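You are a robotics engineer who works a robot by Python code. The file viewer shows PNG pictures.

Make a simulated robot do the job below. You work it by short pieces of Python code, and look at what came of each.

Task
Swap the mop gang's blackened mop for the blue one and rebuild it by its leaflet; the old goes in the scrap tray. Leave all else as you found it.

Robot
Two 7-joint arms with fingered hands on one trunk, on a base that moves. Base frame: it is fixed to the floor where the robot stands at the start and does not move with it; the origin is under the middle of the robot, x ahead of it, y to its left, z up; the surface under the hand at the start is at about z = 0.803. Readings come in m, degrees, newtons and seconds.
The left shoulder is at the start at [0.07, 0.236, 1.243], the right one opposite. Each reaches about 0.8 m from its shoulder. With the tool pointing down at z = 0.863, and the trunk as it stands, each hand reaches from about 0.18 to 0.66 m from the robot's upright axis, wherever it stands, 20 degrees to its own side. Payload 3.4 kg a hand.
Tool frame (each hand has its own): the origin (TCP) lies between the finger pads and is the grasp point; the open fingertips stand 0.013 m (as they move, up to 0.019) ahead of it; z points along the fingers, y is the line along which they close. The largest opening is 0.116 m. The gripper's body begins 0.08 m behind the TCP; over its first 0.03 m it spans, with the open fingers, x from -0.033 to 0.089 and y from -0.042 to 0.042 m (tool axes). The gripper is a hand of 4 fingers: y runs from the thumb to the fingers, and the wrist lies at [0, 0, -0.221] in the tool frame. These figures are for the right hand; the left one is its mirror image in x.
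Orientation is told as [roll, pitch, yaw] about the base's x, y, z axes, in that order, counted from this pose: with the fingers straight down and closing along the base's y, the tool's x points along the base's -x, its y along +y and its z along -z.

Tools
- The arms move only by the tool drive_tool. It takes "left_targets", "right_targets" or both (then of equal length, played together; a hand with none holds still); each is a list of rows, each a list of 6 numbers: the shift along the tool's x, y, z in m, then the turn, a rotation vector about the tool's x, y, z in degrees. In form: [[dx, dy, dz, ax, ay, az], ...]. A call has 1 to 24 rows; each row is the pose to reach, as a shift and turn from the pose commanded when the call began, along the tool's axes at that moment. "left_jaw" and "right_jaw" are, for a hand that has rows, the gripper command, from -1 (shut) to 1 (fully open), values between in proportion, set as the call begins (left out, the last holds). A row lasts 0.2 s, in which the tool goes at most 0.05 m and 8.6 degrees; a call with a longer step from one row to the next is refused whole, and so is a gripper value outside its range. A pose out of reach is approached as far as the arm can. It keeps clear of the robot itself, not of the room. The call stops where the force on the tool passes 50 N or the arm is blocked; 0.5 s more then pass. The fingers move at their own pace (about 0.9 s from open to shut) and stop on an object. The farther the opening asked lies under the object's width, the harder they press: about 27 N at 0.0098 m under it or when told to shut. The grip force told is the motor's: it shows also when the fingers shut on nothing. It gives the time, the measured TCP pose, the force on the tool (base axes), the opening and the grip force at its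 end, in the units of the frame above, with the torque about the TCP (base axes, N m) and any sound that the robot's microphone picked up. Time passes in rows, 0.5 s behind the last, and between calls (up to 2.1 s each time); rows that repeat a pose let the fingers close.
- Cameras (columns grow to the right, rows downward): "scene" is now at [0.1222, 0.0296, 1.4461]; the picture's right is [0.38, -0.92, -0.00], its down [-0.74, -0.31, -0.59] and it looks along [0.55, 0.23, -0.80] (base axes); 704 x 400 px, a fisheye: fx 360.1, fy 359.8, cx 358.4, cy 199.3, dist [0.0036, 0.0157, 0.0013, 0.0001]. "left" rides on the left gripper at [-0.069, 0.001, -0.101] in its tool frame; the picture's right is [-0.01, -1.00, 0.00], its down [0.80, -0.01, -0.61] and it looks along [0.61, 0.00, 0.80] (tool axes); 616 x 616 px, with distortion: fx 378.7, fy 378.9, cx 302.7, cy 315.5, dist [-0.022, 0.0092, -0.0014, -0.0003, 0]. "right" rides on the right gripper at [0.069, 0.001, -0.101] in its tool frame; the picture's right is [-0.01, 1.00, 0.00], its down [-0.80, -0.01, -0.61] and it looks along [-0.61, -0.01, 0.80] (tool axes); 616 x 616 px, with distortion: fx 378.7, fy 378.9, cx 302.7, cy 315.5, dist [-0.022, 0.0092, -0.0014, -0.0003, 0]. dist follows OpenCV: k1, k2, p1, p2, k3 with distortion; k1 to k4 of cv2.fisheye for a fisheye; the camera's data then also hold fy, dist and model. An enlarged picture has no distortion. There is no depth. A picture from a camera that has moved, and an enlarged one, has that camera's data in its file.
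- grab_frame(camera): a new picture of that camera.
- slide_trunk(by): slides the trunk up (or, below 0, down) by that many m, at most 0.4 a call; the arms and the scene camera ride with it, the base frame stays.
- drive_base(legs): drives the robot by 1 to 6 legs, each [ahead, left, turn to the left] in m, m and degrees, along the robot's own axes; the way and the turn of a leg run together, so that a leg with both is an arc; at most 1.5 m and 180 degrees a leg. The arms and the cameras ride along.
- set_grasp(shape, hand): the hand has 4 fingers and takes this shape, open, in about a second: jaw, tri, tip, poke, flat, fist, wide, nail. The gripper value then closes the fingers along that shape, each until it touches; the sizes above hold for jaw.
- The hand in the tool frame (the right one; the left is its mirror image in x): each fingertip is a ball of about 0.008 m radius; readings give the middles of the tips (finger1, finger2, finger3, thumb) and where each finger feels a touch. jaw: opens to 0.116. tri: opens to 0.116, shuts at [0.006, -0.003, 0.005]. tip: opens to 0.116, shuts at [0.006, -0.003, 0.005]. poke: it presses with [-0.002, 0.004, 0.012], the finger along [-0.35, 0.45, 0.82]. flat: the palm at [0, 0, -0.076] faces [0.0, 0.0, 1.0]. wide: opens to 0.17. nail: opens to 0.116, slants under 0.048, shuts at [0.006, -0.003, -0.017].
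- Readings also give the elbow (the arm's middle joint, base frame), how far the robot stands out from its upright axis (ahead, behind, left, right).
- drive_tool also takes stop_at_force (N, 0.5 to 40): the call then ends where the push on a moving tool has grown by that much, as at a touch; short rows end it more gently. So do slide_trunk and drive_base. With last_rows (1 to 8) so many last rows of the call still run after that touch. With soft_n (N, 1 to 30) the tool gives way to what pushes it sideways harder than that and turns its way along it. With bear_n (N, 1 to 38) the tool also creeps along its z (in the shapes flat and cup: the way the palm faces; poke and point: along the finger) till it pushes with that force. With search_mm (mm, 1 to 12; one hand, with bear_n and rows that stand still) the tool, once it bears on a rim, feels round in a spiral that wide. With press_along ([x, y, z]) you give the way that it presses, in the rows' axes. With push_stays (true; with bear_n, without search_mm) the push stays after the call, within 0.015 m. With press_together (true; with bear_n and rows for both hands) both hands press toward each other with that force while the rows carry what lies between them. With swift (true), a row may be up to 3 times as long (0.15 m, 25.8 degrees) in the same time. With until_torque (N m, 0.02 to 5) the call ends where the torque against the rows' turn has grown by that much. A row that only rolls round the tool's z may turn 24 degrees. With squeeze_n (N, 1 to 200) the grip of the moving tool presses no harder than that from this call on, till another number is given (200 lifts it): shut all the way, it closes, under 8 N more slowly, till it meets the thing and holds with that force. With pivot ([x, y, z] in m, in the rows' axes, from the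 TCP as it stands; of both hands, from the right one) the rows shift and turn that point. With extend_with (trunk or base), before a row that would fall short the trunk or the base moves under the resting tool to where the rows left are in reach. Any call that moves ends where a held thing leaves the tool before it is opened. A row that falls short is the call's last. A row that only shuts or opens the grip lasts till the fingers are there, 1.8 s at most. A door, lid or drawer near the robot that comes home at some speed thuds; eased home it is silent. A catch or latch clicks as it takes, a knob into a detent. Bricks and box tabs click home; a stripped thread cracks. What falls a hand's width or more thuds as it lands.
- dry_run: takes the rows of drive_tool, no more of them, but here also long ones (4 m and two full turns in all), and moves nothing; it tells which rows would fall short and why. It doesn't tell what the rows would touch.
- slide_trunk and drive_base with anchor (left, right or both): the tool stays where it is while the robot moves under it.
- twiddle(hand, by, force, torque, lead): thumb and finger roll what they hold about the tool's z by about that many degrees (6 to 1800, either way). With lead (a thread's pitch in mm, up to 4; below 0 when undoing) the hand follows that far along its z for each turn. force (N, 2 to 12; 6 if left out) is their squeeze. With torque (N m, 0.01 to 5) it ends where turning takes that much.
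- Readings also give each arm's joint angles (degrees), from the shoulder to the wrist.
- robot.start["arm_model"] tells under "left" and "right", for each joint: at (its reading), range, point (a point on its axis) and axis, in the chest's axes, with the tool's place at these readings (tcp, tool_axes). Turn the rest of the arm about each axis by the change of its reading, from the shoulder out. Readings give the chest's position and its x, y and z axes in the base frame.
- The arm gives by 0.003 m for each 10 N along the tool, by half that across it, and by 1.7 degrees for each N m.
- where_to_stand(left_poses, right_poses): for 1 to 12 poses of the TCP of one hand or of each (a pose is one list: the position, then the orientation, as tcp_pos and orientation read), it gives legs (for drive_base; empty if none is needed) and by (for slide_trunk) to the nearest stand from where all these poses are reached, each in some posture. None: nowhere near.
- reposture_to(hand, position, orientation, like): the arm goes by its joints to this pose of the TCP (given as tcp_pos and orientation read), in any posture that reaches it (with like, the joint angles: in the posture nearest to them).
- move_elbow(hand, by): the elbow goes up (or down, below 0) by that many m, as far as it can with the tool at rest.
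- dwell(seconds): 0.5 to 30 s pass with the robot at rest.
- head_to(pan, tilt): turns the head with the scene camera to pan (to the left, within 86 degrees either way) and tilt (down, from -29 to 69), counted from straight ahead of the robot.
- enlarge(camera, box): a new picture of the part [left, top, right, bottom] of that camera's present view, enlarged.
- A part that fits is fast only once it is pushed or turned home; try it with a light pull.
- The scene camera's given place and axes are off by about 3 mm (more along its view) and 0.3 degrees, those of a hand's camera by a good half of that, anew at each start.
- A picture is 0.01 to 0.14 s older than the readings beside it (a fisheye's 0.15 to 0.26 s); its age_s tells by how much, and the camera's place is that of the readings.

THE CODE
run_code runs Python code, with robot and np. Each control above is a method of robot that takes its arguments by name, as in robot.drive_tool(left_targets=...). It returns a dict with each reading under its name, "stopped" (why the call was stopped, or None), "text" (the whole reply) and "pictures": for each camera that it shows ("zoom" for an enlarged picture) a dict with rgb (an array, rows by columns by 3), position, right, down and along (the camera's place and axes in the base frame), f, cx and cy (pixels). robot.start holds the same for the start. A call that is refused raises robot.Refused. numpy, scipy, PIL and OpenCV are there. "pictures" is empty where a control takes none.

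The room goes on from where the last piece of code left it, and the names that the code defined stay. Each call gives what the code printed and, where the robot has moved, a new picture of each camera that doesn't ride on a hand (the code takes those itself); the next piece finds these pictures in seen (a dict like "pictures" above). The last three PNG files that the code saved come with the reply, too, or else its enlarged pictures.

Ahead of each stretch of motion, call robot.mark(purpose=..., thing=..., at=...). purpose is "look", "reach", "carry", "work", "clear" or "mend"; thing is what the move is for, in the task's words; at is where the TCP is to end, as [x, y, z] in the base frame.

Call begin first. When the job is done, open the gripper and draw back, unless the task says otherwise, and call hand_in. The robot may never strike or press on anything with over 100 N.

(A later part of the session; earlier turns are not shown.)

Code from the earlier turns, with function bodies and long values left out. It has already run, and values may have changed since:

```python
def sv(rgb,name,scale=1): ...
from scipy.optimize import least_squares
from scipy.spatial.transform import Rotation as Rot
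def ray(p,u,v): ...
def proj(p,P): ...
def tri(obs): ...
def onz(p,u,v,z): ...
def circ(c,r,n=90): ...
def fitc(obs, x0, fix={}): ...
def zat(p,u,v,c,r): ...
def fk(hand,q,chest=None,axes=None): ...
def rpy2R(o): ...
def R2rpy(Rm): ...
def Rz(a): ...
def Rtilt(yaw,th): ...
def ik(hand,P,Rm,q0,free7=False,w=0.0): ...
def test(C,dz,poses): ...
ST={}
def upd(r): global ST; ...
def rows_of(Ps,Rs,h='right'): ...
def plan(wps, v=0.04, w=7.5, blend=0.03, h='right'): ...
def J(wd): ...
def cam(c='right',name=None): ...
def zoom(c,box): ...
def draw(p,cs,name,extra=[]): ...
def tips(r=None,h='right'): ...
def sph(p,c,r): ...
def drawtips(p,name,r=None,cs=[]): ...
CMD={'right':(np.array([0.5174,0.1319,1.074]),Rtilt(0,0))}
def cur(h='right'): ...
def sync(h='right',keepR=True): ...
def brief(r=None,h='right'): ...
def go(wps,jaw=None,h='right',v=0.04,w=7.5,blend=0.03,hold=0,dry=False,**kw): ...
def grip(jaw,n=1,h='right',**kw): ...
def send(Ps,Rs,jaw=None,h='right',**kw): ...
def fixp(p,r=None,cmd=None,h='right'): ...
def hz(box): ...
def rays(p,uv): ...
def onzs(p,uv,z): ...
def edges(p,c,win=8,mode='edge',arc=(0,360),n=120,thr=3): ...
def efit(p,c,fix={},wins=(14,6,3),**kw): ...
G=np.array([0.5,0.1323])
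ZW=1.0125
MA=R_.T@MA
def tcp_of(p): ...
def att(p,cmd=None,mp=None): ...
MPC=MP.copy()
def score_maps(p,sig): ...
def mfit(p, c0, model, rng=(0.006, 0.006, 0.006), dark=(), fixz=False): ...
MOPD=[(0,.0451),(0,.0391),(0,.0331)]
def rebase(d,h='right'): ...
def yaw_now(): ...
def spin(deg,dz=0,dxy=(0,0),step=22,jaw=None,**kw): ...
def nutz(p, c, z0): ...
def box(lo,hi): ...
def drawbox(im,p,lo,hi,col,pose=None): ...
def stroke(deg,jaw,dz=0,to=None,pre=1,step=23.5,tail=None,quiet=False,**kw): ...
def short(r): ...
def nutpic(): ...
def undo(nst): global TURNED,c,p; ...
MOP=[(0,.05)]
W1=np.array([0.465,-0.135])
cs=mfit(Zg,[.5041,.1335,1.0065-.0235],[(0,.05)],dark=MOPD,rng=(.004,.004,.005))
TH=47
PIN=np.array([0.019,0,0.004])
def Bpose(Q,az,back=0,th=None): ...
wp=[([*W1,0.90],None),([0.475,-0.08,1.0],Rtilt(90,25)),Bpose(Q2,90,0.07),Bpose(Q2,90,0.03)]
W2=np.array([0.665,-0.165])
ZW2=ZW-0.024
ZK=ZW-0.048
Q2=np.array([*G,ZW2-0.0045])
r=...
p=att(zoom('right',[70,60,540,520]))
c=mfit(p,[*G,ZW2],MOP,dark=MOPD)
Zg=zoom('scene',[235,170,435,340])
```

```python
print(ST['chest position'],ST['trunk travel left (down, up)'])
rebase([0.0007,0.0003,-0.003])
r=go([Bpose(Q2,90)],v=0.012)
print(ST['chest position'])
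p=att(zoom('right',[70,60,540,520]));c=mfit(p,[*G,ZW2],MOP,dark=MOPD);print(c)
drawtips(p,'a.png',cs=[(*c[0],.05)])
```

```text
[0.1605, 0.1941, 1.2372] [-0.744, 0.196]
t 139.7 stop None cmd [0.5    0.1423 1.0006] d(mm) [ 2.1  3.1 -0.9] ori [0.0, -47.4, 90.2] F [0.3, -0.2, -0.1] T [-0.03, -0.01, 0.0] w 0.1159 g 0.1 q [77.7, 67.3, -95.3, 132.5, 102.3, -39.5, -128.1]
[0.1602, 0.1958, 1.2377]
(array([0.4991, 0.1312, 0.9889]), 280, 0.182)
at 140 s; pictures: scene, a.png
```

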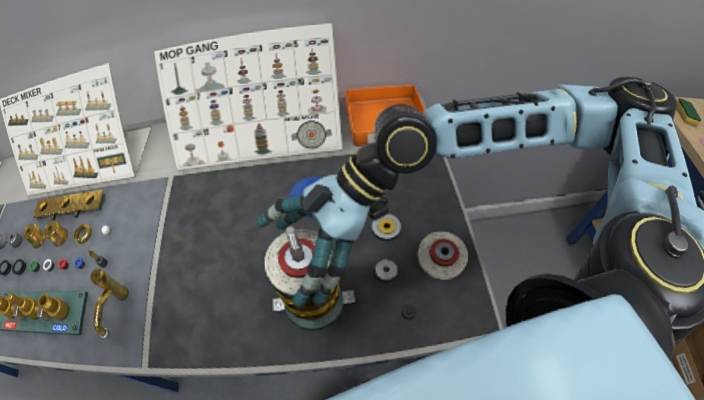

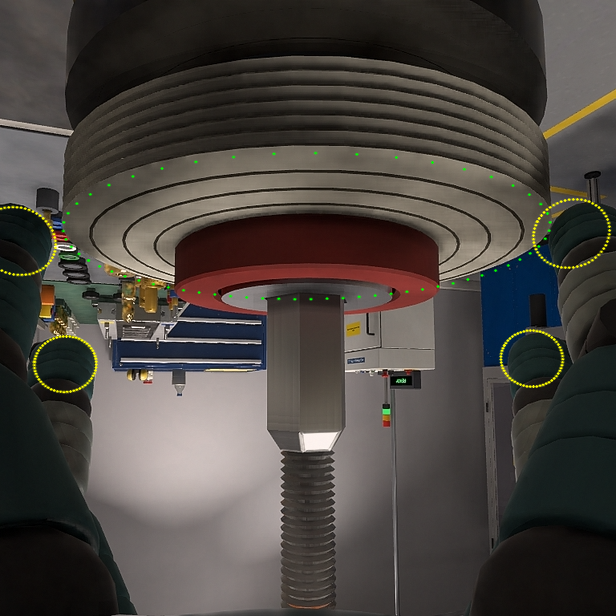

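```python
def att(p,cmd=None,mp=None):
    q=dict(p)
    if cmd is None:
        A=np.stack([p['right'],p['down'],p['along']],1);Rc=A@np.linalg.inv(MA);P=CMD['right'][0]
        q['position']=P+Rc@MPC;return q
    P,Rc=cmd;A=Rc@MA
    q['position']=P+Rc@(MPC if mp is None else mp);q['right'],q['down'],q['along']=A[:,0],A[:,1],A[:,2];return q
p=att(zoom('right',[70,60,540,520]))
c=mfit(p,[*G,ZW2],[],dark=MOPD);print(c)
draw(p,[(*c[0],.05),(*c[0],.0451),(*c[0][:2],c[0][2]+.01,.029),(*c[0][:2],c[0][2]-.014,.05)],'a.png',extra=list(cur()[0]+np.array(ST['right_fingertips'])@rpy2R(ST['right_orientation']).T))
print(cur()[0]+np.array(ST['right_fingertips'])@rpy2R(ST['right_orientation']).T)
```

```text
(array([0.4991, 0.1309, 0.9887]), 235, 0.088)
[[0.4337 0.133  0.983 ]
 [0.4331 0.1584 1.0113]
 [0.5664 0.1589 1.0118]
 [0.5663 0.1329 0.9837]]
at 140 s; pictures: a.png
```

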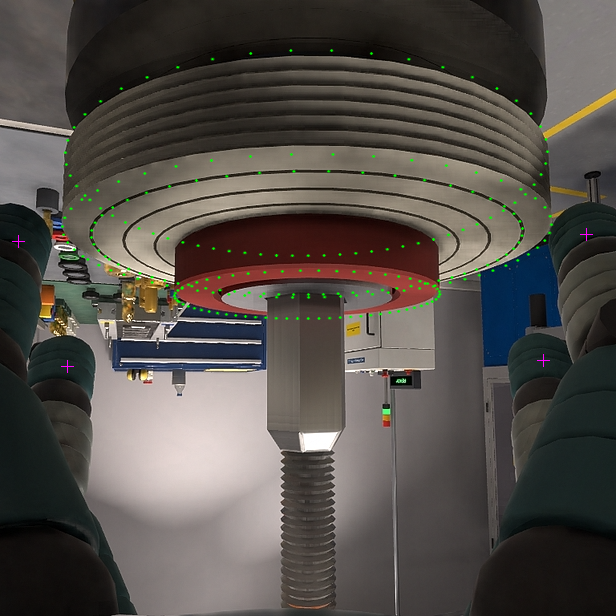

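```python
rebase([-0.0009,-0.0014,0.0005])
r=go([Bpose(Q2,90)],jaw=J(0.076),hold=3,squeeze_n=25)
print(cur()[0]+np.array(ST['right_fingertips'])@rpy2R(ST['right_orientation']).T)
p=att(zoom('right',[70,60,540,520]))
c=mfit(p,[*G,ZW2],[],dark=MOPD);print(c)
Zg=zoom('scene',[235,170,385,320])
```

```text
t 141.1 stop None cmd [0.5    0.1423 1.0006] d(mm) [ 2.8  0.5 -0.2] ori [0.0, -47.4, 90.2] F [1.1, 1.7, 0.9] T [0.04, 0.0, 0.02] w 0.0669 g 6.0 q [77.6, 67.6, -95.2, 132.5, 102.6, -39.6, -128.6]
    ['left_mean force: [-0.08, -0.26, -0.14]', 'right_mean force: [0.53, 0.52, -0.02]', 'right_touch: [[0.0178, 0.0522, 0.0016], -, -, [0.0189, -0.0465, 0.0025]]']
[[0.4444 0.1328 0.9842]
 [0.483  0.1561 1.0127]
 [0.5165 0.1574 1.0129]
 [0.5516 0.1336 0.9848]]
(array([0.4982, 0.1309, 0.989 ]), 234, 0.091)
at 141 s; pictures: scene, 156_zoom.png, 157_zoom.png
```

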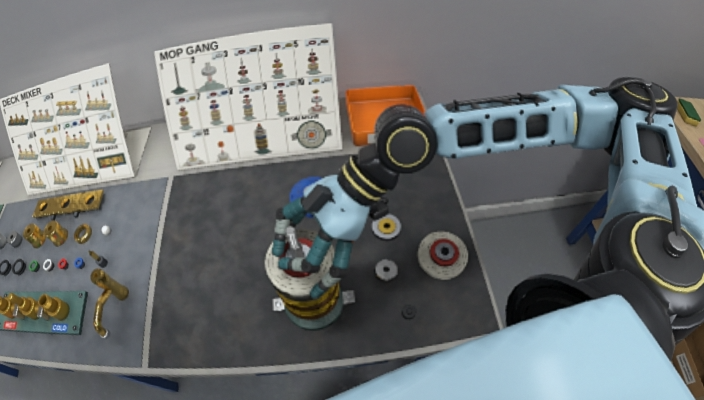

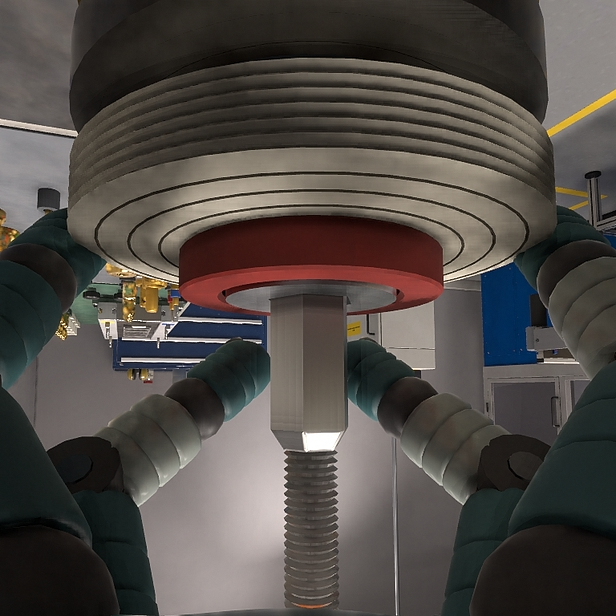

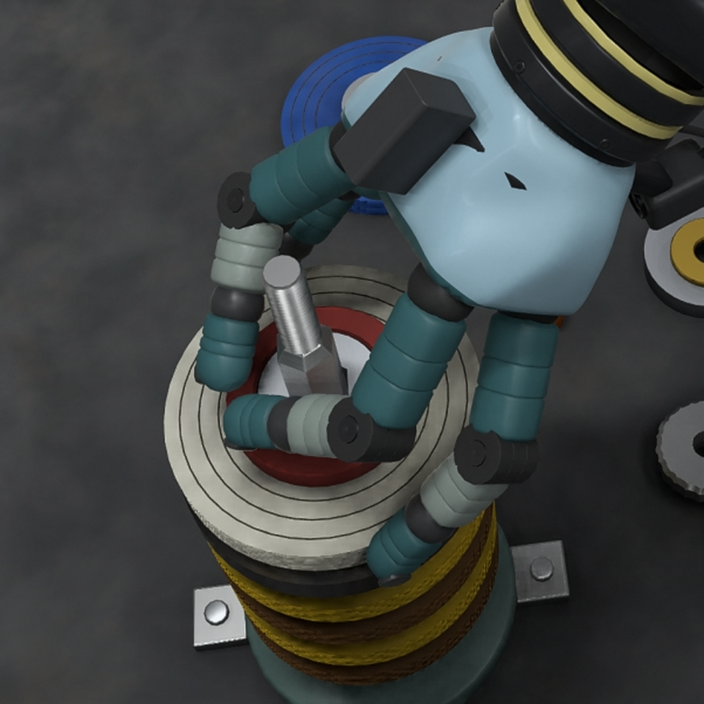

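```python
r=grip(J(0.034),n=2,squeeze_n=20)
print(cur()[0]+np.array(ST['right_fingertips'])@rpy2R(ST['right_orientation']).T)
p=att(zoom('right',[70,60,540,520]))
c=mfit(p,[*G,ZW2],[],dark=MOPD);print(c)
Zg=zoom('scene',[235,170,385,320])
```

```text
t 141.8 stop None cmd [0.5    0.1423 1.0006] d(mm) [ 2.6  0.8 -0.1] ori [0.0, -47.4, 90.2] F [1.3, 2.2, -0.6] T [0.08, -0.03, 0.04] w 0.0651 g 19.7 q [77.6, 67.5, -95.2, 132.6, 102.6, -39.5, -128.6]
    ['left_mean force: [-0.06, -0.33, -0.28]', 'right_mean force: [1.05, 2.51, -0.27]', 'right_touch: [[0.0181, 0.0524, 0.0017], -, -, [0.0197, -0.0472, 0.0027]]']
    tips [[0.0184, 0.0556, 0.0043], [-0.0193, 0.0119, 0.0002], [-0.0186, -0.0116, 0.0001], [0.0177, -0.0516, 0.0041]]
[[0.4444 0.1328 0.9842]
 [0.4881 0.1555 1.0147]
 [0.5116 0.155  1.0142]
 [0.5516 0.1336 0.9848]]
(array([0.4983, 0.1307, 0.9893]), 233, 0.091)
at 142 s; pictures: scene, 160_zoom.png, 161_zoom.png
```

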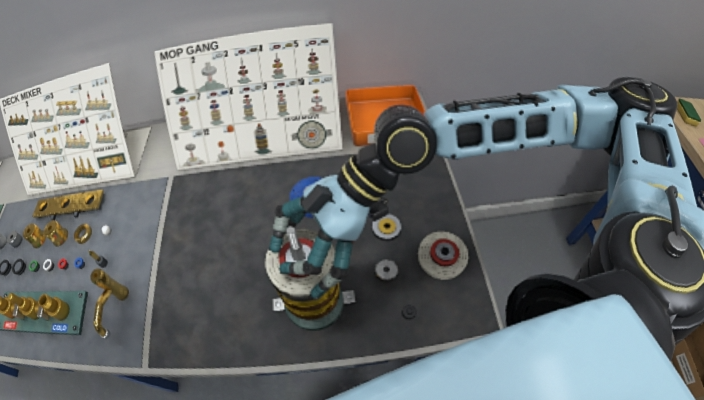

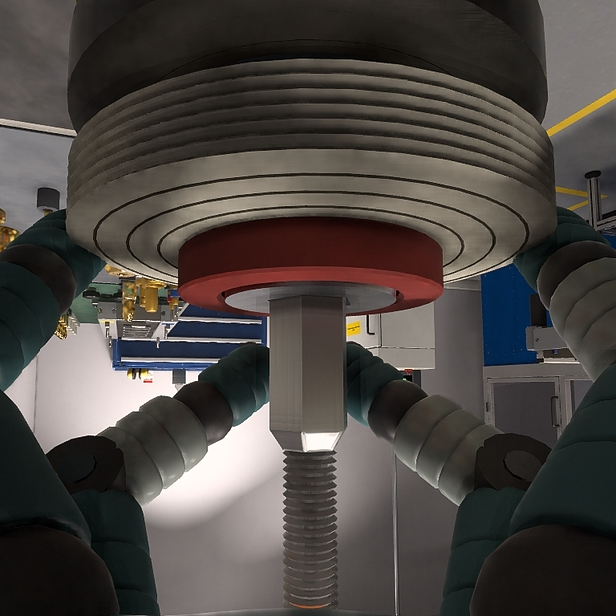

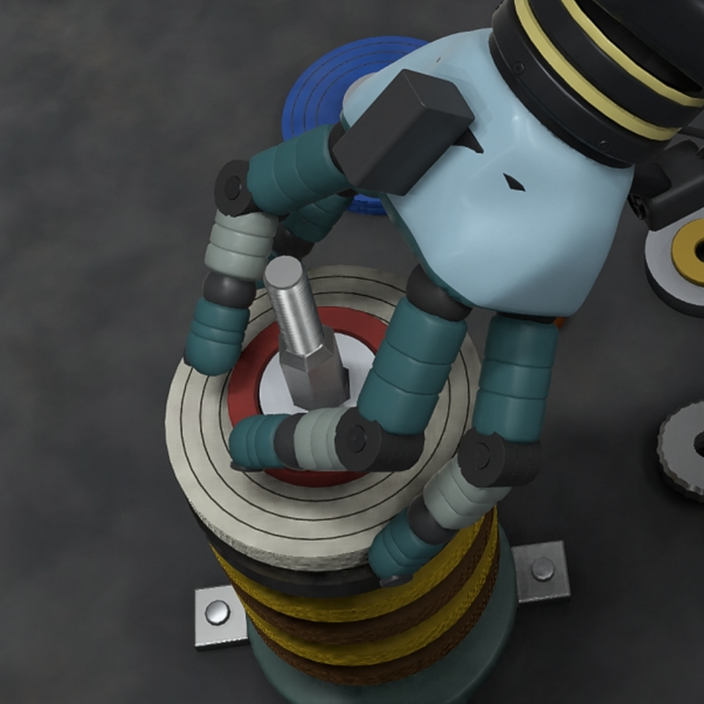

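```python
robot.mark(purpose='carry',thing='lower white mop with its ring',at=list(Bpose([*W2,.812],30)[0]))
P,Rc=cur()
r=go([(P+[-0.0008,-0.001,0.02],None),(P+[-0.0008,-0.001,0.112],None)],v=0.006,stop_at_force=8)
print(r['right_fingertips'])
p=att(zoom('right',[70,60,540,520]))
c=mfit(p,[.498,.1307,ZW2+.112],[],dark=MOPD);print(c)
Zg=zoom('scene',[215,140,385,320])
```

```text
t 146.9 stop None cmd [0.4992 0.1413 1.1126] d(mm) [ 0.4 -0.8  1.4] ori [0.0, -47.4, 90.2] F [0.1, -0.4, -0.9] T [0.0, -0.01, 0.0] w 0.0645 g 20.2 q [91.2, 69.7, -84.8, 135.8, 116.9, -51.5, -121.0]
    ['right_touch: [[0.0183, 0.052, 0.0021], -, -, [0.019, -0.0481, 0.0017]]']
[[0.0184, 0.0556, 0.0043], [-0.0193, 0.0119, 0.0002], [-0.0195, -0.0132, 0.0001], [0.0177, -0.0516, 0.0041]]
(array([0.4978, 0.1294, 1.1013]), 234, 0.084)
at 147 s; pictures: scene, 164_zoom.png, 165_zoom.png
```

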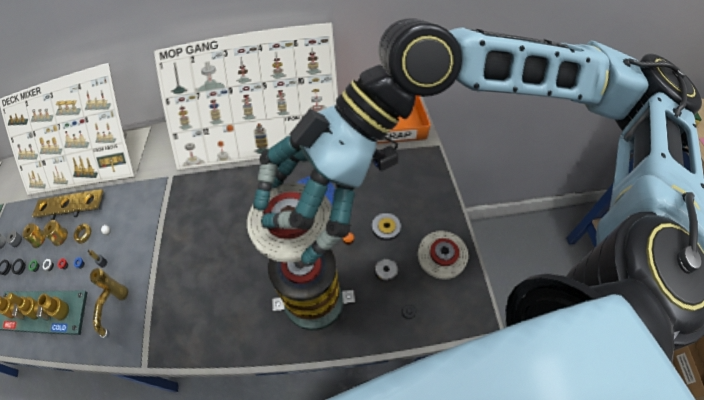

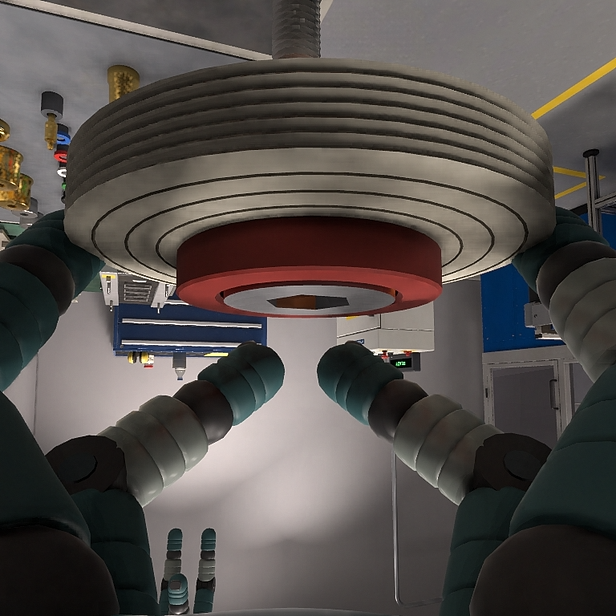

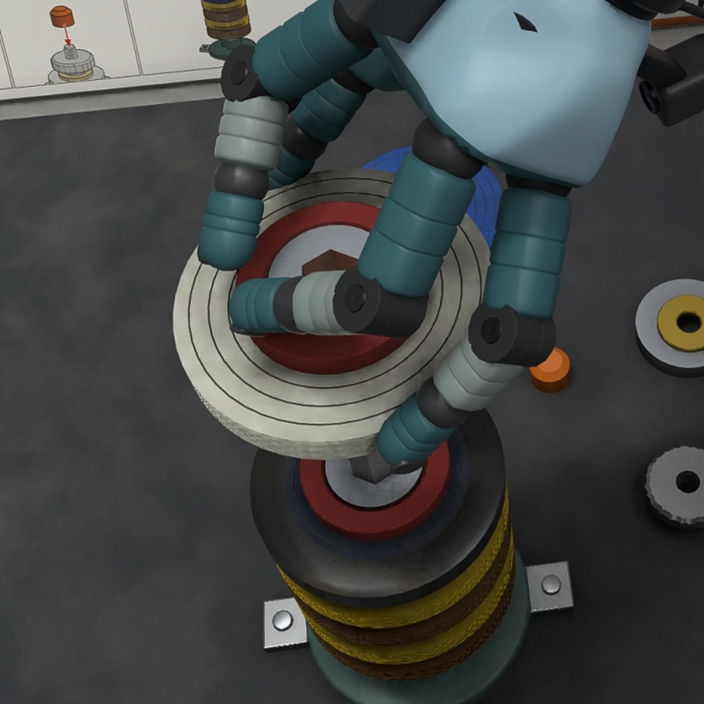

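```python
r=go([Bpose([.56,0.03,1.10],72),Bpose([*W2,.96],38),Bpose([*W2,.826],30)],v=0.04)
p=att(zoom('right',[70,60,540,520]))
c=mfit(p,[*W2,.831],[],dark=MOPD);print(c)
r=go([Bpose([*W2,.803],30)],v=0.003,stop_at_force=2.5)
p=att(zoom('right',[70,60,540,520]))
c=mfit(p,[*W2,.817],[],dark=MOPD);print(c)
Zg=zoom('scene',[360,130,480,250])
```

```text
t 150.6 stop None cmd [ 0.6737 -0.16    0.8426] d(mm) [ 1.6 -2.6 -1.4] ori [0.7, -47.0, 29.6] F [0.0, -0.4, -0.5] T [0.0, -0.02, 0.01] w 0.0644 g 20.1 q [56.9, 76.6, -96.7, 92.7, 133.0, -8.8, -150.4]
    ['right_touch: [[0.0182, 0.0519, 0.0008], -, -, [0.0191, -0.0484, 0.0016]]']
(array([ 0.6621, -0.1654,  0.832 ]), 186, 0.114)
t 152.6 stop stopped in row 7 (right hand): the force on the tool changed by as much as was asked; the commanded pose now lies on the row's line, as far along as the tool got cmd [ 0.6737 -0.16    0.8277] d(mm) [-0.1 -0.  -0. ] ori [0.4, -47.0, 29.8] F [0.3, -0.1, 0.1] T [-0.08, -0.01, 0.02] w 0.0638 g 19.9 q [48.3, 75.1, -88.1, 91.0, 129.7, -9.0, -149.2]
    ['right_touch: [[0.0177, 0.0512, 0.0012], -, -, [0.0181, -0.0468, 0.0022]]', "stopped in row 7 (right hand): the force on the tool changed by as much as was asked; the commanded pose now lies on the row's line, as far along as the tool got"]
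(array([ 0.6629, -0.1643,  0.8167]), 230, 0.122)
at 153 s; pictures: scene, 168_zoom.png, 170_zoom.png, 171_zoom.png
```

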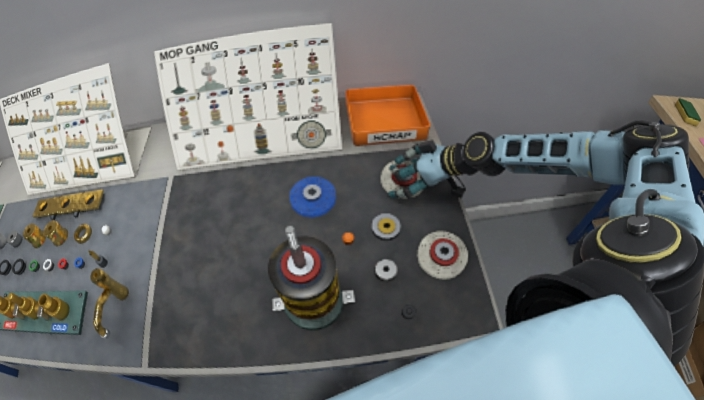

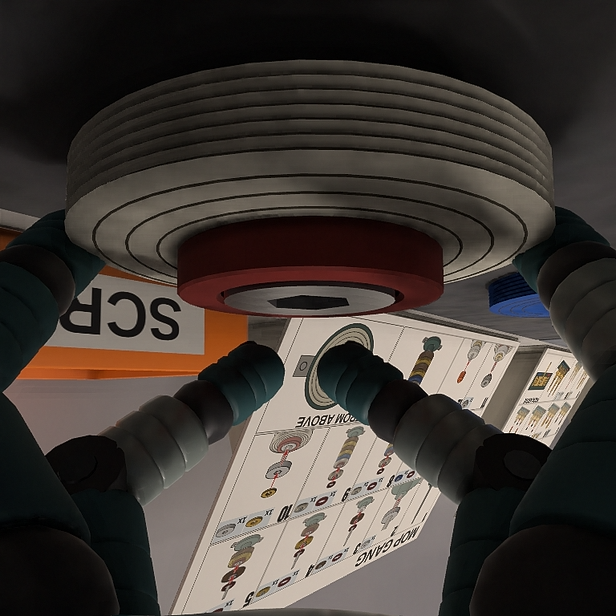

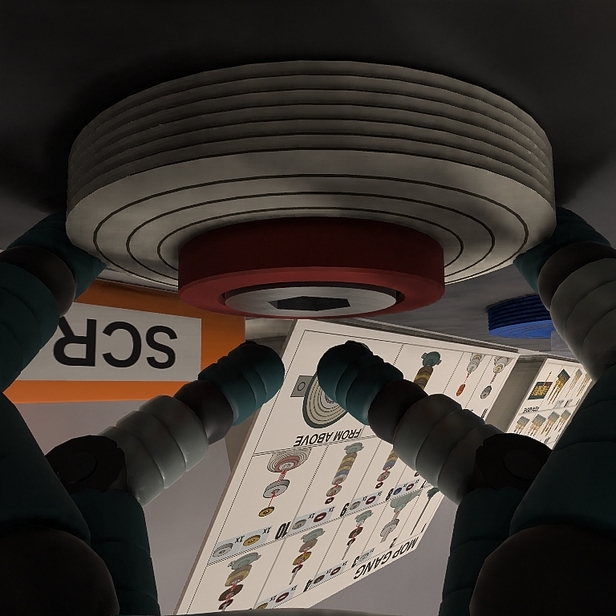

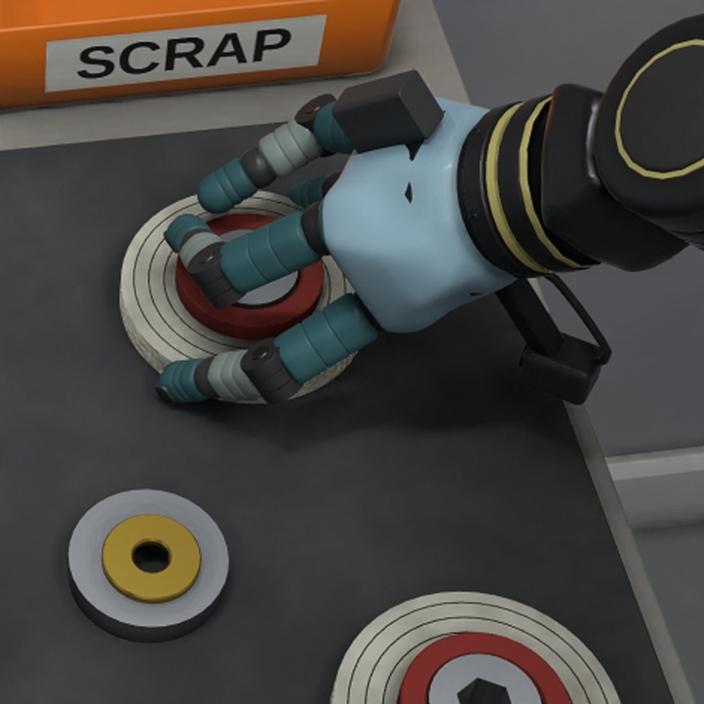

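```python
W2=c[0][:2].copy();W2Z=c[0][2]
robot.mark(purpose='clear',thing='lower white mop with its ring',at=list(Bpose([*W2,.87],30)[0]))
grip(1)
QR=np.array([*G,ZK+0.0085])
robot.mark(purpose='reach',thing='red ring on the black mop',at=list(Bpose(QR,90)[0]))
r=go([Bpose([.665,-.165,.88],30),Bpose([.56,-0.02,1.02],70),Bpose(QR+[0,0,.02],90,0.06),Bpose(QR+[0,0,.012],90,0.015)],v=0.04,blend=0.025,hold=1)
p=att(zoom('right',[70,60,540,520]))
RING=[(0.009,.029),(0,.029)]
draw(p,[(*G,ZK+.009,.029),(*G,ZK,.029),(*G,ZK+.01,.019),(*G,1.0707,.0049)],'a.png')
print(cur()[0]+np.array(ST['right_fingertips'])@rpy2R(ST['right_orientation']).T)
```

```text
t 153.9 stop None cmd [ 0.6737 -0.16    0.8277] d(mm) [-0.1  0.3 -0. ] ori [0.7, -47.0, 29.6] F [-0.2, 0.6, 1.0] T [-0.03, 0.01, 0.02] w 0.1158 g 0.1 q [48.1, 75.1, -87.8, 91.0, 130.1, -9.2, -149.5]
    ['left_mean force: [0.04, -0.21, 0.03]', 'right_mean force: [0.11, -0.08, 0.17]']
    tips [[0.0191, 0.0674, 0.0035], [-0.0189, 0.0645, 0.0045], [-0.0192, -0.0652, 0.0052], [0.018, -0.0669, 0.0035]]
t 157.7 stop None cmd [0.5    0.1314 1.0119] d(mm) [ 0.7 -0.8  3.2] ori [0.2, -47.1, 89.8] F [0.2, 0.0, 0.0] T [-0.04, 0.0, -0.04] w 0.1158 g 0.1 q [77.6, 71.1, -92.2, 134.0, 105.9, -42.4, -130.2]
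[[0.4326 0.121  0.9956]
 [0.4346 0.1478 1.0222]
 [0.5659 0.148  1.0221]
 [0.5669 0.1216 0.9961]]
at 158 s; pictures: scene, a.png
```

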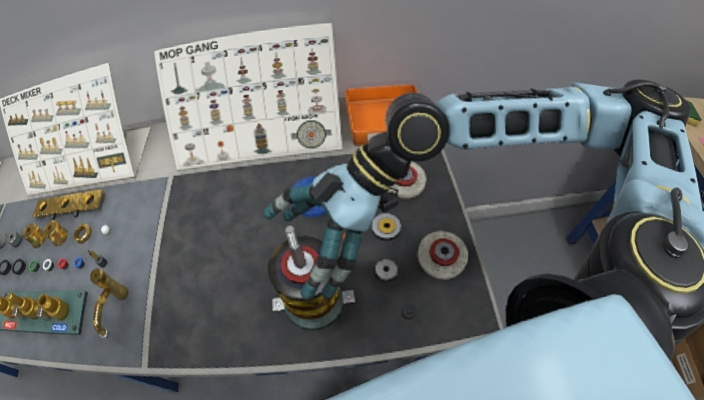

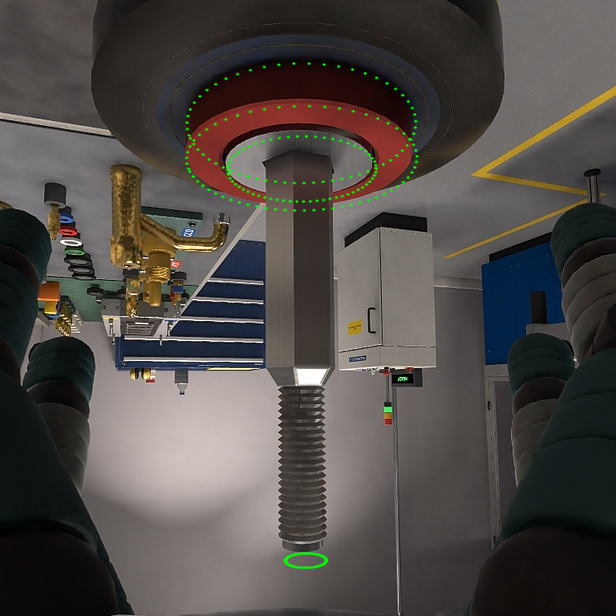

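```python
rebase([0.0003,0,-0.001])
r=go([Bpose(QR+[0,0,.006],90)],jaw=J(0.068),v=0.01)
r=go([Bpose(QR+[0,0,-.006],90)],v=0.002,stop_at_force=2)
def tipsC(): return cur()[0]+np.array(ST['right_fingertips'])@rpy2R(ST['right_orientation']).T
print(tipsC())
p=att(zoom('right',[150,90,460,400]))
draw(p,[(*G,ZK+.009,.029),(*G,ZK,.029),(*G,ZK+.01,.019)],'a.png',extra=list(tipsC()))
Zg=zoom('scene',[255,205,365,315]);sv(Zg['rgb'],'b.png')
```

```text
t 159.2 stop None cmd [0.5    0.1423 0.9956] d(mm) [ 0.8 -0.9  0.3] ori [0.3, -47.1, 89.8] F [1.1, 0.2, 0.6] T [0.02, 0.0, -0.02] w 0.0645 g 0.0 q [75.4, 67.8, -93.8, 132.6, 101.6, -39.8, -128.4]
t 160.8 stop stopped in row 6 (right hand): the force on the tool changed by as much as was asked; the commanded pose now lies on the row's line, as far along as the tool got cmd [0.5    0.1423 0.992 ] d(mm) [ 1.   0.3 -0. ] ori [0.2, -47.1, 89.7] F [-0.5, 0.0, 3.0] T [-0.03, -0.01, 0.02] w 0.0681 g 0.1 q [74.7, 67.5, -94.1, 132.1, 101.0, -39.3, -128.6]
    ['right_touch: [[0.0235, 0.0458, 0.0128], -, -, [0.0229, -0.0456, 0.0137]]', "stopped in row 6 (right hand): the force on the tool changed by as much as was asked; the commanded pose now lies on the row's line, as far along as the tool got"]
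[[0.4581 0.1329 0.9753]
 [0.4578 0.1589 1.0023]
 [0.5421 0.1589 1.0022]
 [0.5421 0.1329 0.9752]]
at 161 s; pictures: scene, a.png, b.png
```

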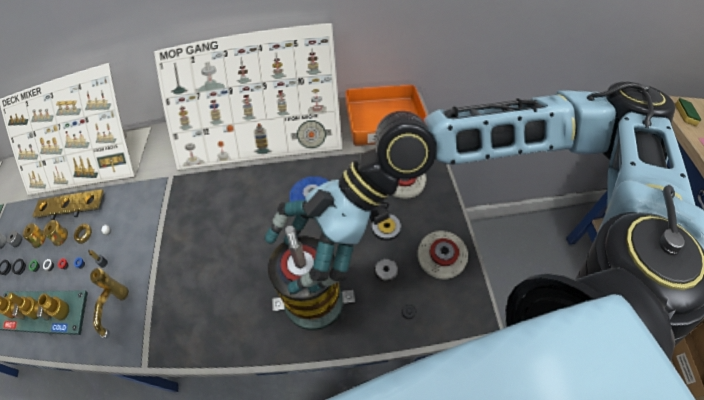

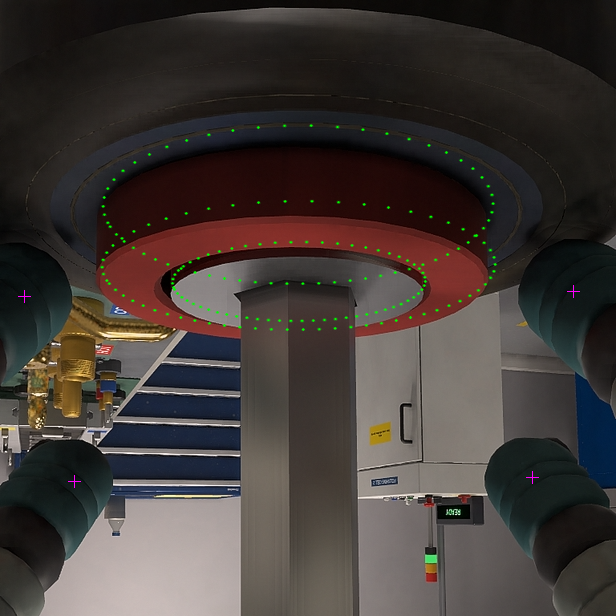

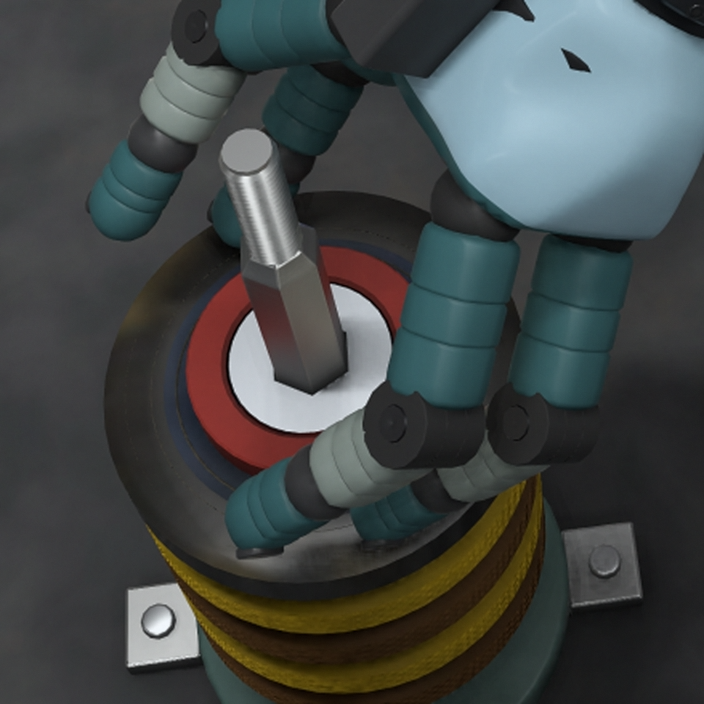

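```python
r=grip(J(0.015),n=3,squeeze_n=14)
print(tipsC())
p=att(zoom('right',[150,90,460,400]))
Zg=zoom('scene',[255,205,365,315])
```

```text
t 162.1 stop None cmd [0.5    0.1423 0.992 ] d(mm) [ 1.1 -0.2 -0. ] ori [0.2, -47.1, 89.8] F [1.3, 0.1, 2.3] T [0.0, 0.03, 0.03] w 0.0402 g 13.9 q [74.7, 67.6, -94.0, 132.2, 101.1, -39.3, -128.7]
    ['left_mean force: [0.13, 0.32, -0.04]', 'right_mean force: [0.7, -0.25, 2.83]', 'right_touch: [[0.0201, 0.0308, 0.0054], -, -, [0.0185, -0.0277, 0.0053]]']
    tips [[0.0202, 0.0363, 0.005], [-0.0191, 0.0061, -0.0002], [-0.0189, -0.0056, -0.0017], [0.0182, -0.0324, 0.0039]]
[[0.4636 0.1323 0.9739]
 [0.4939 0.1552 1.0062]
 [0.5056 0.1539 1.007 ]
 [0.5324 0.1328 0.9759]]
at 162 s; pictures: scene, 183_zoom.png, 184_zoom.png
```

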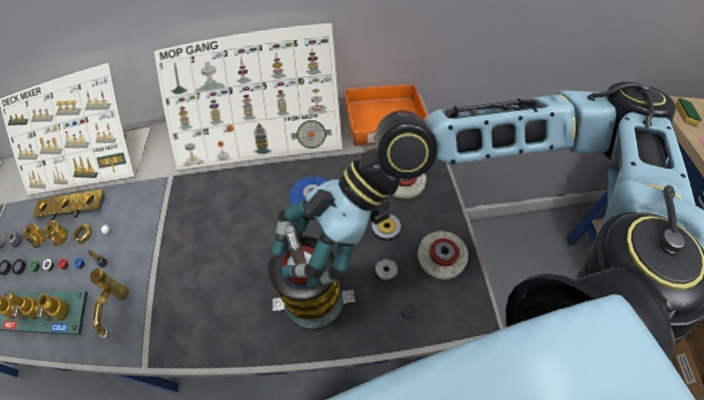

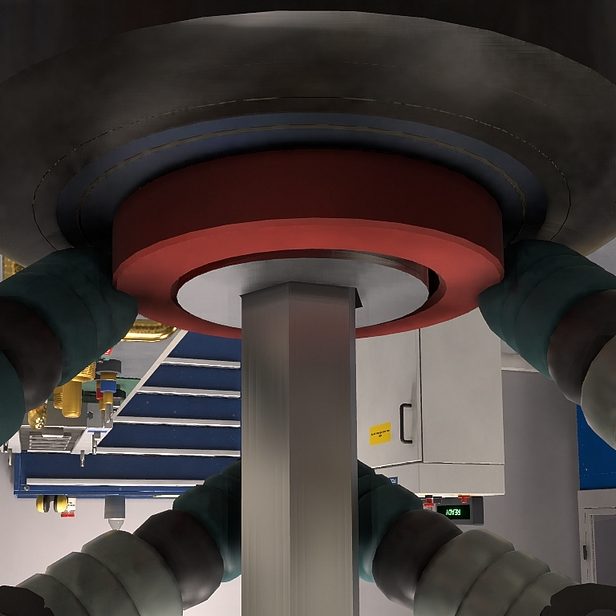

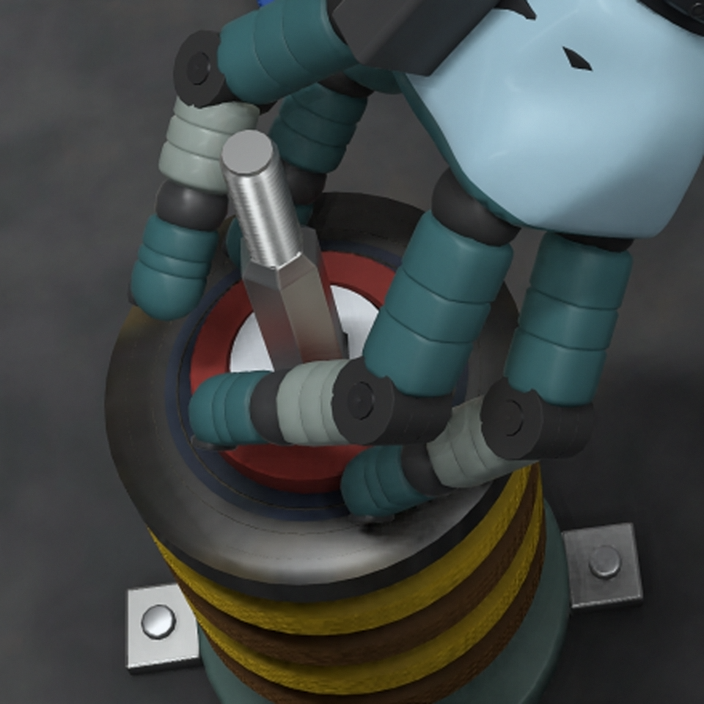

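```python
robot.mark(purpose='carry',thing='red ring',at=list(Bpose([.715,.035,.826],50)[0]))
P,Rc=cur()
r=go([(P+[0,0,0.022],None)],v=0.005,stop_at_force=8)
p=att(zoom('right',[150,90,460,400]))
if r['right_gripper_force']>8 and r['right_width']>0.03 and not r['stopped']:
    r=go([(P+[0.001,0,0.122],None)],v=0.02)
    pR=att(zoom('right',[150,90,460,400]))
```

```text
t 164.0 stop None cmd [0.5    0.1423 1.014 ] d(mm) [ 2.5 -0.7 -0.3] ori [0.3, -47.1, 89.7] F [0.4, 0.5, -0.3] T [0.01, 0.04, -0.02] w 0.0411 g 10.3 q [76.7, 68.6, -91.5, 133.6, 103.5, -41.9, -127.3]
    ['right_touch: [[0.0198, 0.0311, 0.0045], -, -, [0.0178, -0.0273, 0.0049]]']
t 166.1 stop None cmd [0.501  0.1423 1.114 ] d(mm) [ 2.7 -1.9 -1.9] ori [0.2, -47.1, 89.7] F [-0.2, 0.0, -0.1] T [-0.03, 0.06, 0.01] w 0.0396 g 9.4 q [85.7, 69.3, -79.7, 135.1, 115.3, -53.0, -120.4]
    ['right_touch: [[0.0195, 0.0308, 0.005], -, -, [0.0183, -0.0254, 0.0048]]']
at 166 s; pictures: scene, 187_zoom.png, 189_zoom.png
```

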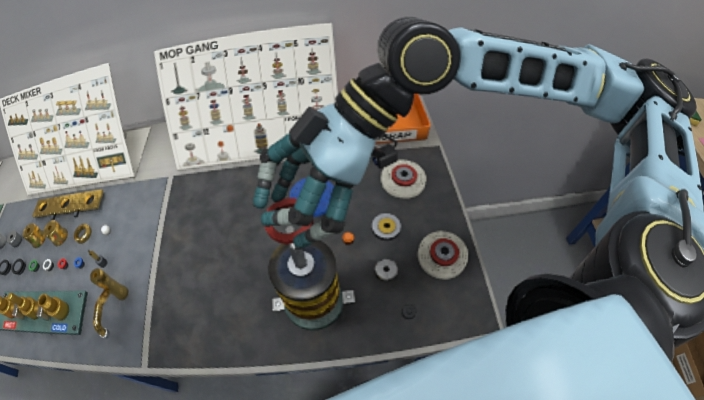

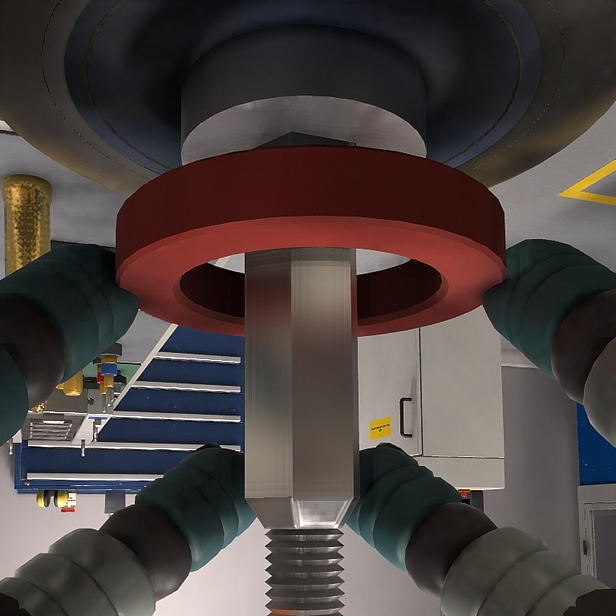

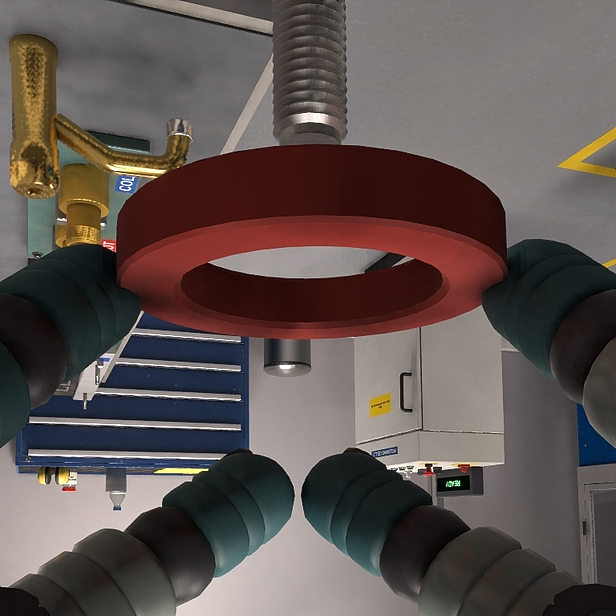

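```python
BL=np.array([0.7148,0.0345]);AZB=50
QB=np.array([*BL,0.825])
wp=[Bpose([.6,0.09,1.09],75),Bpose([*BL,.95],AZB+5),Bpose(QB+[0,0,.024],AZB)]
go(wp,dry=True)
r=go(wp,v=0.04,hold=2)
p=att(zoom('right',[110,40,500,430]))
c=mfit(p,[*BL,.8165],[(0,.05)],dark=MOPD);print('blue',c)
Qn=cur()[0]+cur()[1]@PIN;print(Qn)
cr=mfit(p,Qn+[0,0,.002],[(-.001,.029),(-.010,.029),(0,.0205)],rng=(.004,.004,.003));print('ring',cr)
draw(p,[(*c[0],.05),(*c[0],.0451),(*c[0][:2],c[0][2]+.01,.019),(*cr[0][:2],cr[0][2]-.001,.029),(*cr[0][:2],cr[0][2]-.01,.029),(*cr[0],.0205)],'a.png')
sv(p['rgb'],'b.png')
```

```text
every row is in reach
right fingertips at the last pose, as now bent (base frame): [[0.688, 0.058, 0.847], [0.724, 0.057, 0.878], [0.736, 0.047, 0.878], [0.741, 0.015, 0.847]]
t 168.6 stop stopped in row 10 (right hand): the held thing left the tool; the commanded pose is now the measured one cmd [0.7016 0.0519 0.9887] d(mm) [-0.  -4.8  0.3] ori [0.6, -47.0, 58.0] F [0.6, 0.0, 0.1] T [-0.02, 0.0, 0.01] w 0.016 g 14.2 q [75.8, 62.8, -89.2, 104.1, 101.3, -36.0, -117.8]
    ['heard: thud', 'stopped in row 10 (right hand): the held thing left the tool; the commanded pose is now the measured one']
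Traceback (most recent call last):
  File "code58", line 8, in <module>
    c=mfit(p,[*BL,.8165],[(0,.05)],dark=MOPD);print('blue',c)
  File "code27", line 23, in mfit
    s=least_squares(res,c[:2] if fixz else c,loss='cauchy',f_scale=0.15,x_scale=1e-3);c[:len(s.x)]=s.x
  File "code27", line 22, in res
    return np.concatenate([(np.linalg.norm(onzs(p,E,z+dz)[:,:2]-x[:2],axis=1)-r_)*1000 for dz,r_,E in Es])
           ~~~~~~~~~~~~~~^^^^^^^^^^^^^^^^^^^^^^^^^^^^^^^^^^^^^^^^^^^^^^^^^^^^^^^^^^^^^^^^^^^^^^^^^^^^^^^^^
ValueError: need at least one array to concatenate
at 169 s; pictures: scene, 193_zoom.png
```

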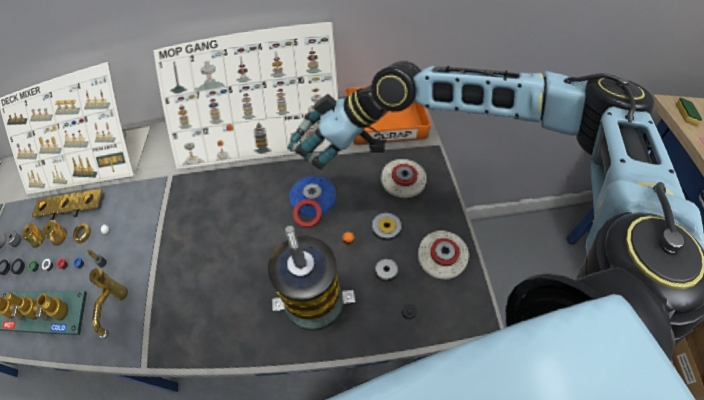

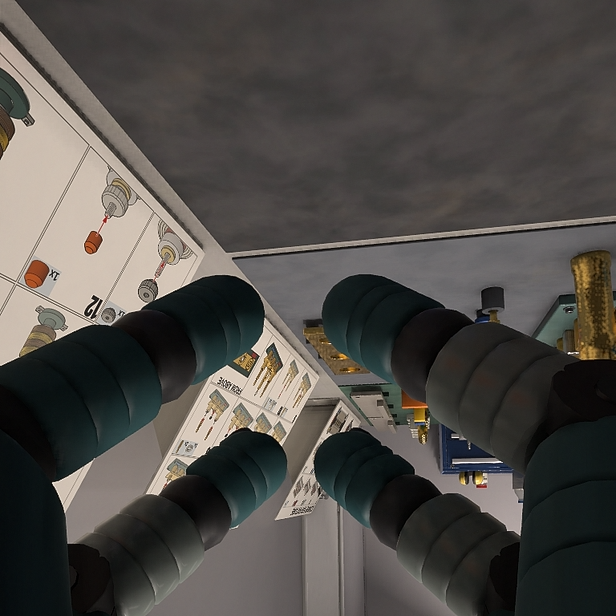

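```python
print(ST['text'])
Zr=zoom('scene',[277,168,347,238])
print({k:v for k,v in Zr.items() if k!='rgb'})
Lp=cam('left','L.png')
```

```text
clock: 168.6
left_tcp_pos: [0.6253, 0.516, 1.2997]
left_orientation: [-0.1, 0.0, 0.0]
left_force: [0.0, -0.7, -0.5]
left_ft_torque: [0.02, 0.05, -0.01]
left_width: 0.1156
left_gripper_force: 0.0
left_shape: jaw
left_fingertips: [[-0.0191, 0.0656, 0.005], [0.0193, 0.0664, 0.0046], [0.0193, -0.0656, 0.0056], [-0.0188, -0.0659, 0.0052]]
left_joint angles: [-20.9, 145.1, 32.0, 74.1, -40.8, 100.9, -74.5]
left_elbow: [0.3325, 0.5752, 1.4418]
right_tcp_pos: [0.7016, 0.0471, 0.989]
right_orientation: [0.6, -47.0, 58.0]
right_force: [0.6, 0.0, 0.1]
right_ft_torque: [-0.02, 0.0, 0.01]
right_width: 0.016
right_gripper_force: 14.2
right_shape: tri
right_fingertips: [[0.0195, 0.0121, 0.0027], [-0.0192, 0.0099, 0.0029], [-0.0187, -0.0107, 0.0028], [0.0188, -0.0137, 0.0036]]
right_joint angles: [75.8, 62.8, -89.2, 104.1, 101.3, -36.0, -117.8]
right_elbow: [0.3746, -0.2706, 1.1963]
right joints allow a turn about the tool's z of: [330.0, -50.0]
trunk travel left (down, up): [-0.74, 0.2]
robot x, y, heading: [0.1571, 0.1964, 0.0]
stands out: [0.586, 0.263, 0.454, 0.531]
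chest position: [0.161, 0.1955, 1.2333]
chest axes: [[1.0, 0.0011, -0.002], [-0.0011, 1.0, 0.0001], [0.002, -0.0001, 1.0]]
head pan, tilt: [-27.9, 54.9]
heard: thud
stopped in row 10 (right hand): the held thing left the tool; the commanded pose is now the measured one
{'position': array([0.2744, 0.1617, 1.4346]), 'right': array([-0.4674, -0.884 ,  0.0009]), 'down': array([-0.7247,  0.3826, -0.5731]), 'along': array([ 0.5063, -0.2685, -0.8195]), 'f': 2626.2, 'cx': 696.8, 'cy': 324.3, 'age_s': 0.239}
at 169 s; pictures: L.png
```

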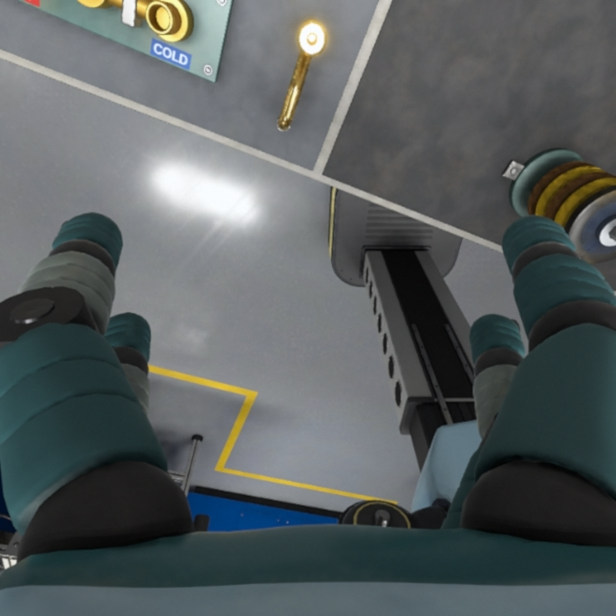

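```python
sv(Zr['rgb'],'a.png')
```

```text
at 169 s; pictures: a.png
```

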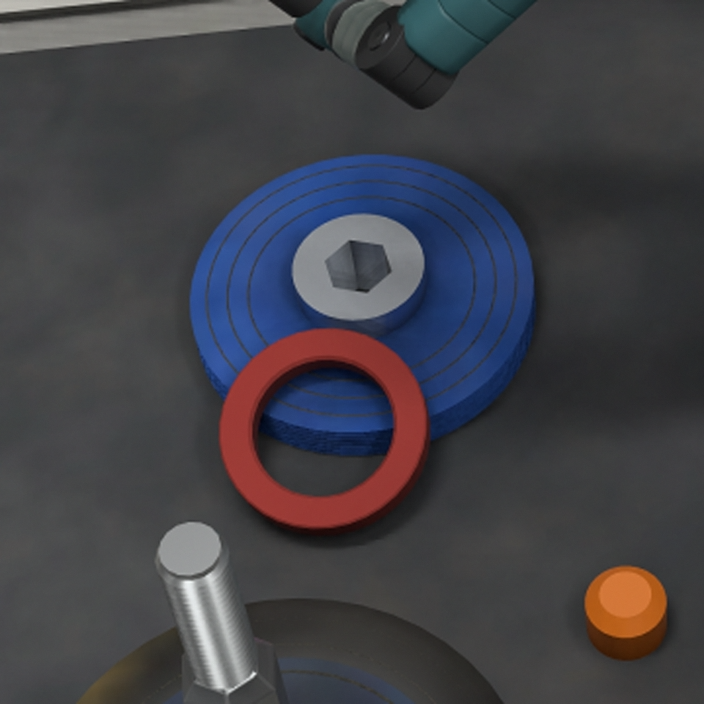

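```python
cb=mfit(Zr,[.72,.035,.811],[(0,.05),(.01,.019)],dark=MOPD,rng=(.008,.008,.008));print('blue in scene',cb)
outer=[(220,432),(250,357),(330,329),(405,358),(427,425),(395,497),(320,526),(250,497)]
inner=[(250,427),(275,375),(328,356),(380,377),(399,425),(376,477),(322,498),(270,475)]
def tcirc(x,r_,n=90,dz=0):
    Rm=Rot.from_rotvec([x[3],x[4],0]).as_matrix();return x[:3]+circ((0,0,dz),r_,n)@Rm.T
def tres(x,obs):
    Rm=Rot.from_rotvec([x[3],x[4],0]).as_matrix();nn=Rm[:,2];o=[]
    for p,pts,r_,dz in obs:
        d=rays(p,pts);oo=np.array(p['position']);c0=x[:3]+nn*dz;P=oo+d*(((c0-oo)@nn)/(d@nn))[:,None];o+=list((np.linalg.norm(P-c0,axis=1)-r_)*1000)
    return o
for x0 in ([.66,.06,.825,0,-.4],[.66,.06,.825,-.2,-.8]):
    s=least_squares(tres,np.array(x0),args=([(Zr,outer,.0285,0),(Zr,inner,.0205,0)],),x_scale=[1e-3]*3+[.05]*2);print(s.x,np.degrees(s.x[3:]),np.std(s.fun))
hx=[(325,259),(351,240),(385,245),(391,272),(365,293),(331,286)]
H=np.array([onz(Zr,u,v,cb[0][2]+.01) for u,v in hx]);cc=H.mean(0);print(cc,np.linalg.norm(H-cc,axis=1),np.degrees(np.arctan2(*(H-cc)[:,1::-1].T))%60)
```

```text
blue in scene (array([0.7171, 0.0379, 0.8115]), 335, 0.092)
[ 0.6691  0.0686  0.8246 -0.0775 -0.275 ] [ -4.4406 -15.7569] 0.3024285060228997
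[ 0.6687  0.0686  0.8244 -0.1876 -0.8678] [-10.7495 -49.7201] 0.2732375288501322
[0.7172 0.0378 0.8215] [0.01   0.0097 0.0105 0.0099 0.0101 0.0102] [48.238  48.5095 47.8438 49.1239 47.8064 47.1264]
at 169 s; pictures: none, as the robot has not moved
```

```python
CMD['right']=(np.array(ST['right_tcp_pos'],float),rpy2R(ST['right_orientation']))
RC=np.array([0.672,0.064,0.822])
wp=[([0.70,0.045,0.94],Rtilt(10,25)),([0.690,0.054,0.865],Rtilt(-30,17))]
go(wp,dry=True)
robot.mark(purpose='mend',thing='red ring',at=[0.672,0.064,0.822])
r=go(wp,jaw=J(0.064),v=0.03,hold=1)
pr=att(zoom('right',[150,40,460,350]))
cb2=mfit(pr,[*BL,.8165],[(0,.05),(.01,.019)],dark=MOPD);print(cb2)
sv(pr['rgb'],'a.png')
Zg=zoom('scene',[250,130,390,270]);sv(Zg['rgb'],'b.png')
```

```text
every row is in reach
right fingertips at the last pose, as now bent (base frame): [[0.68, 0.074, 0.857], [0.71, 0.054, 0.868], [0.701, 0.037, 0.868], [0.668, 0.051, 0.857]]
t 172.0 stop None cmd [0.69  0.054 0.865] d(mm) [-1.3 -0.5  0.5] ori [-0.3, -16.9, -29.8] F [-0.8, -0.9, 0.9] T [0.01, 0.0, -0.01] w 0.0641 g 0.1 q [74.4, 31.0, -97.1, 89.8, 58.7, -76.3, 5.7]
(array([0.7158, 0.0352, 0.8161]), 470, 0.078)
at 172 s; pictures: scene, a.png, b.png
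```

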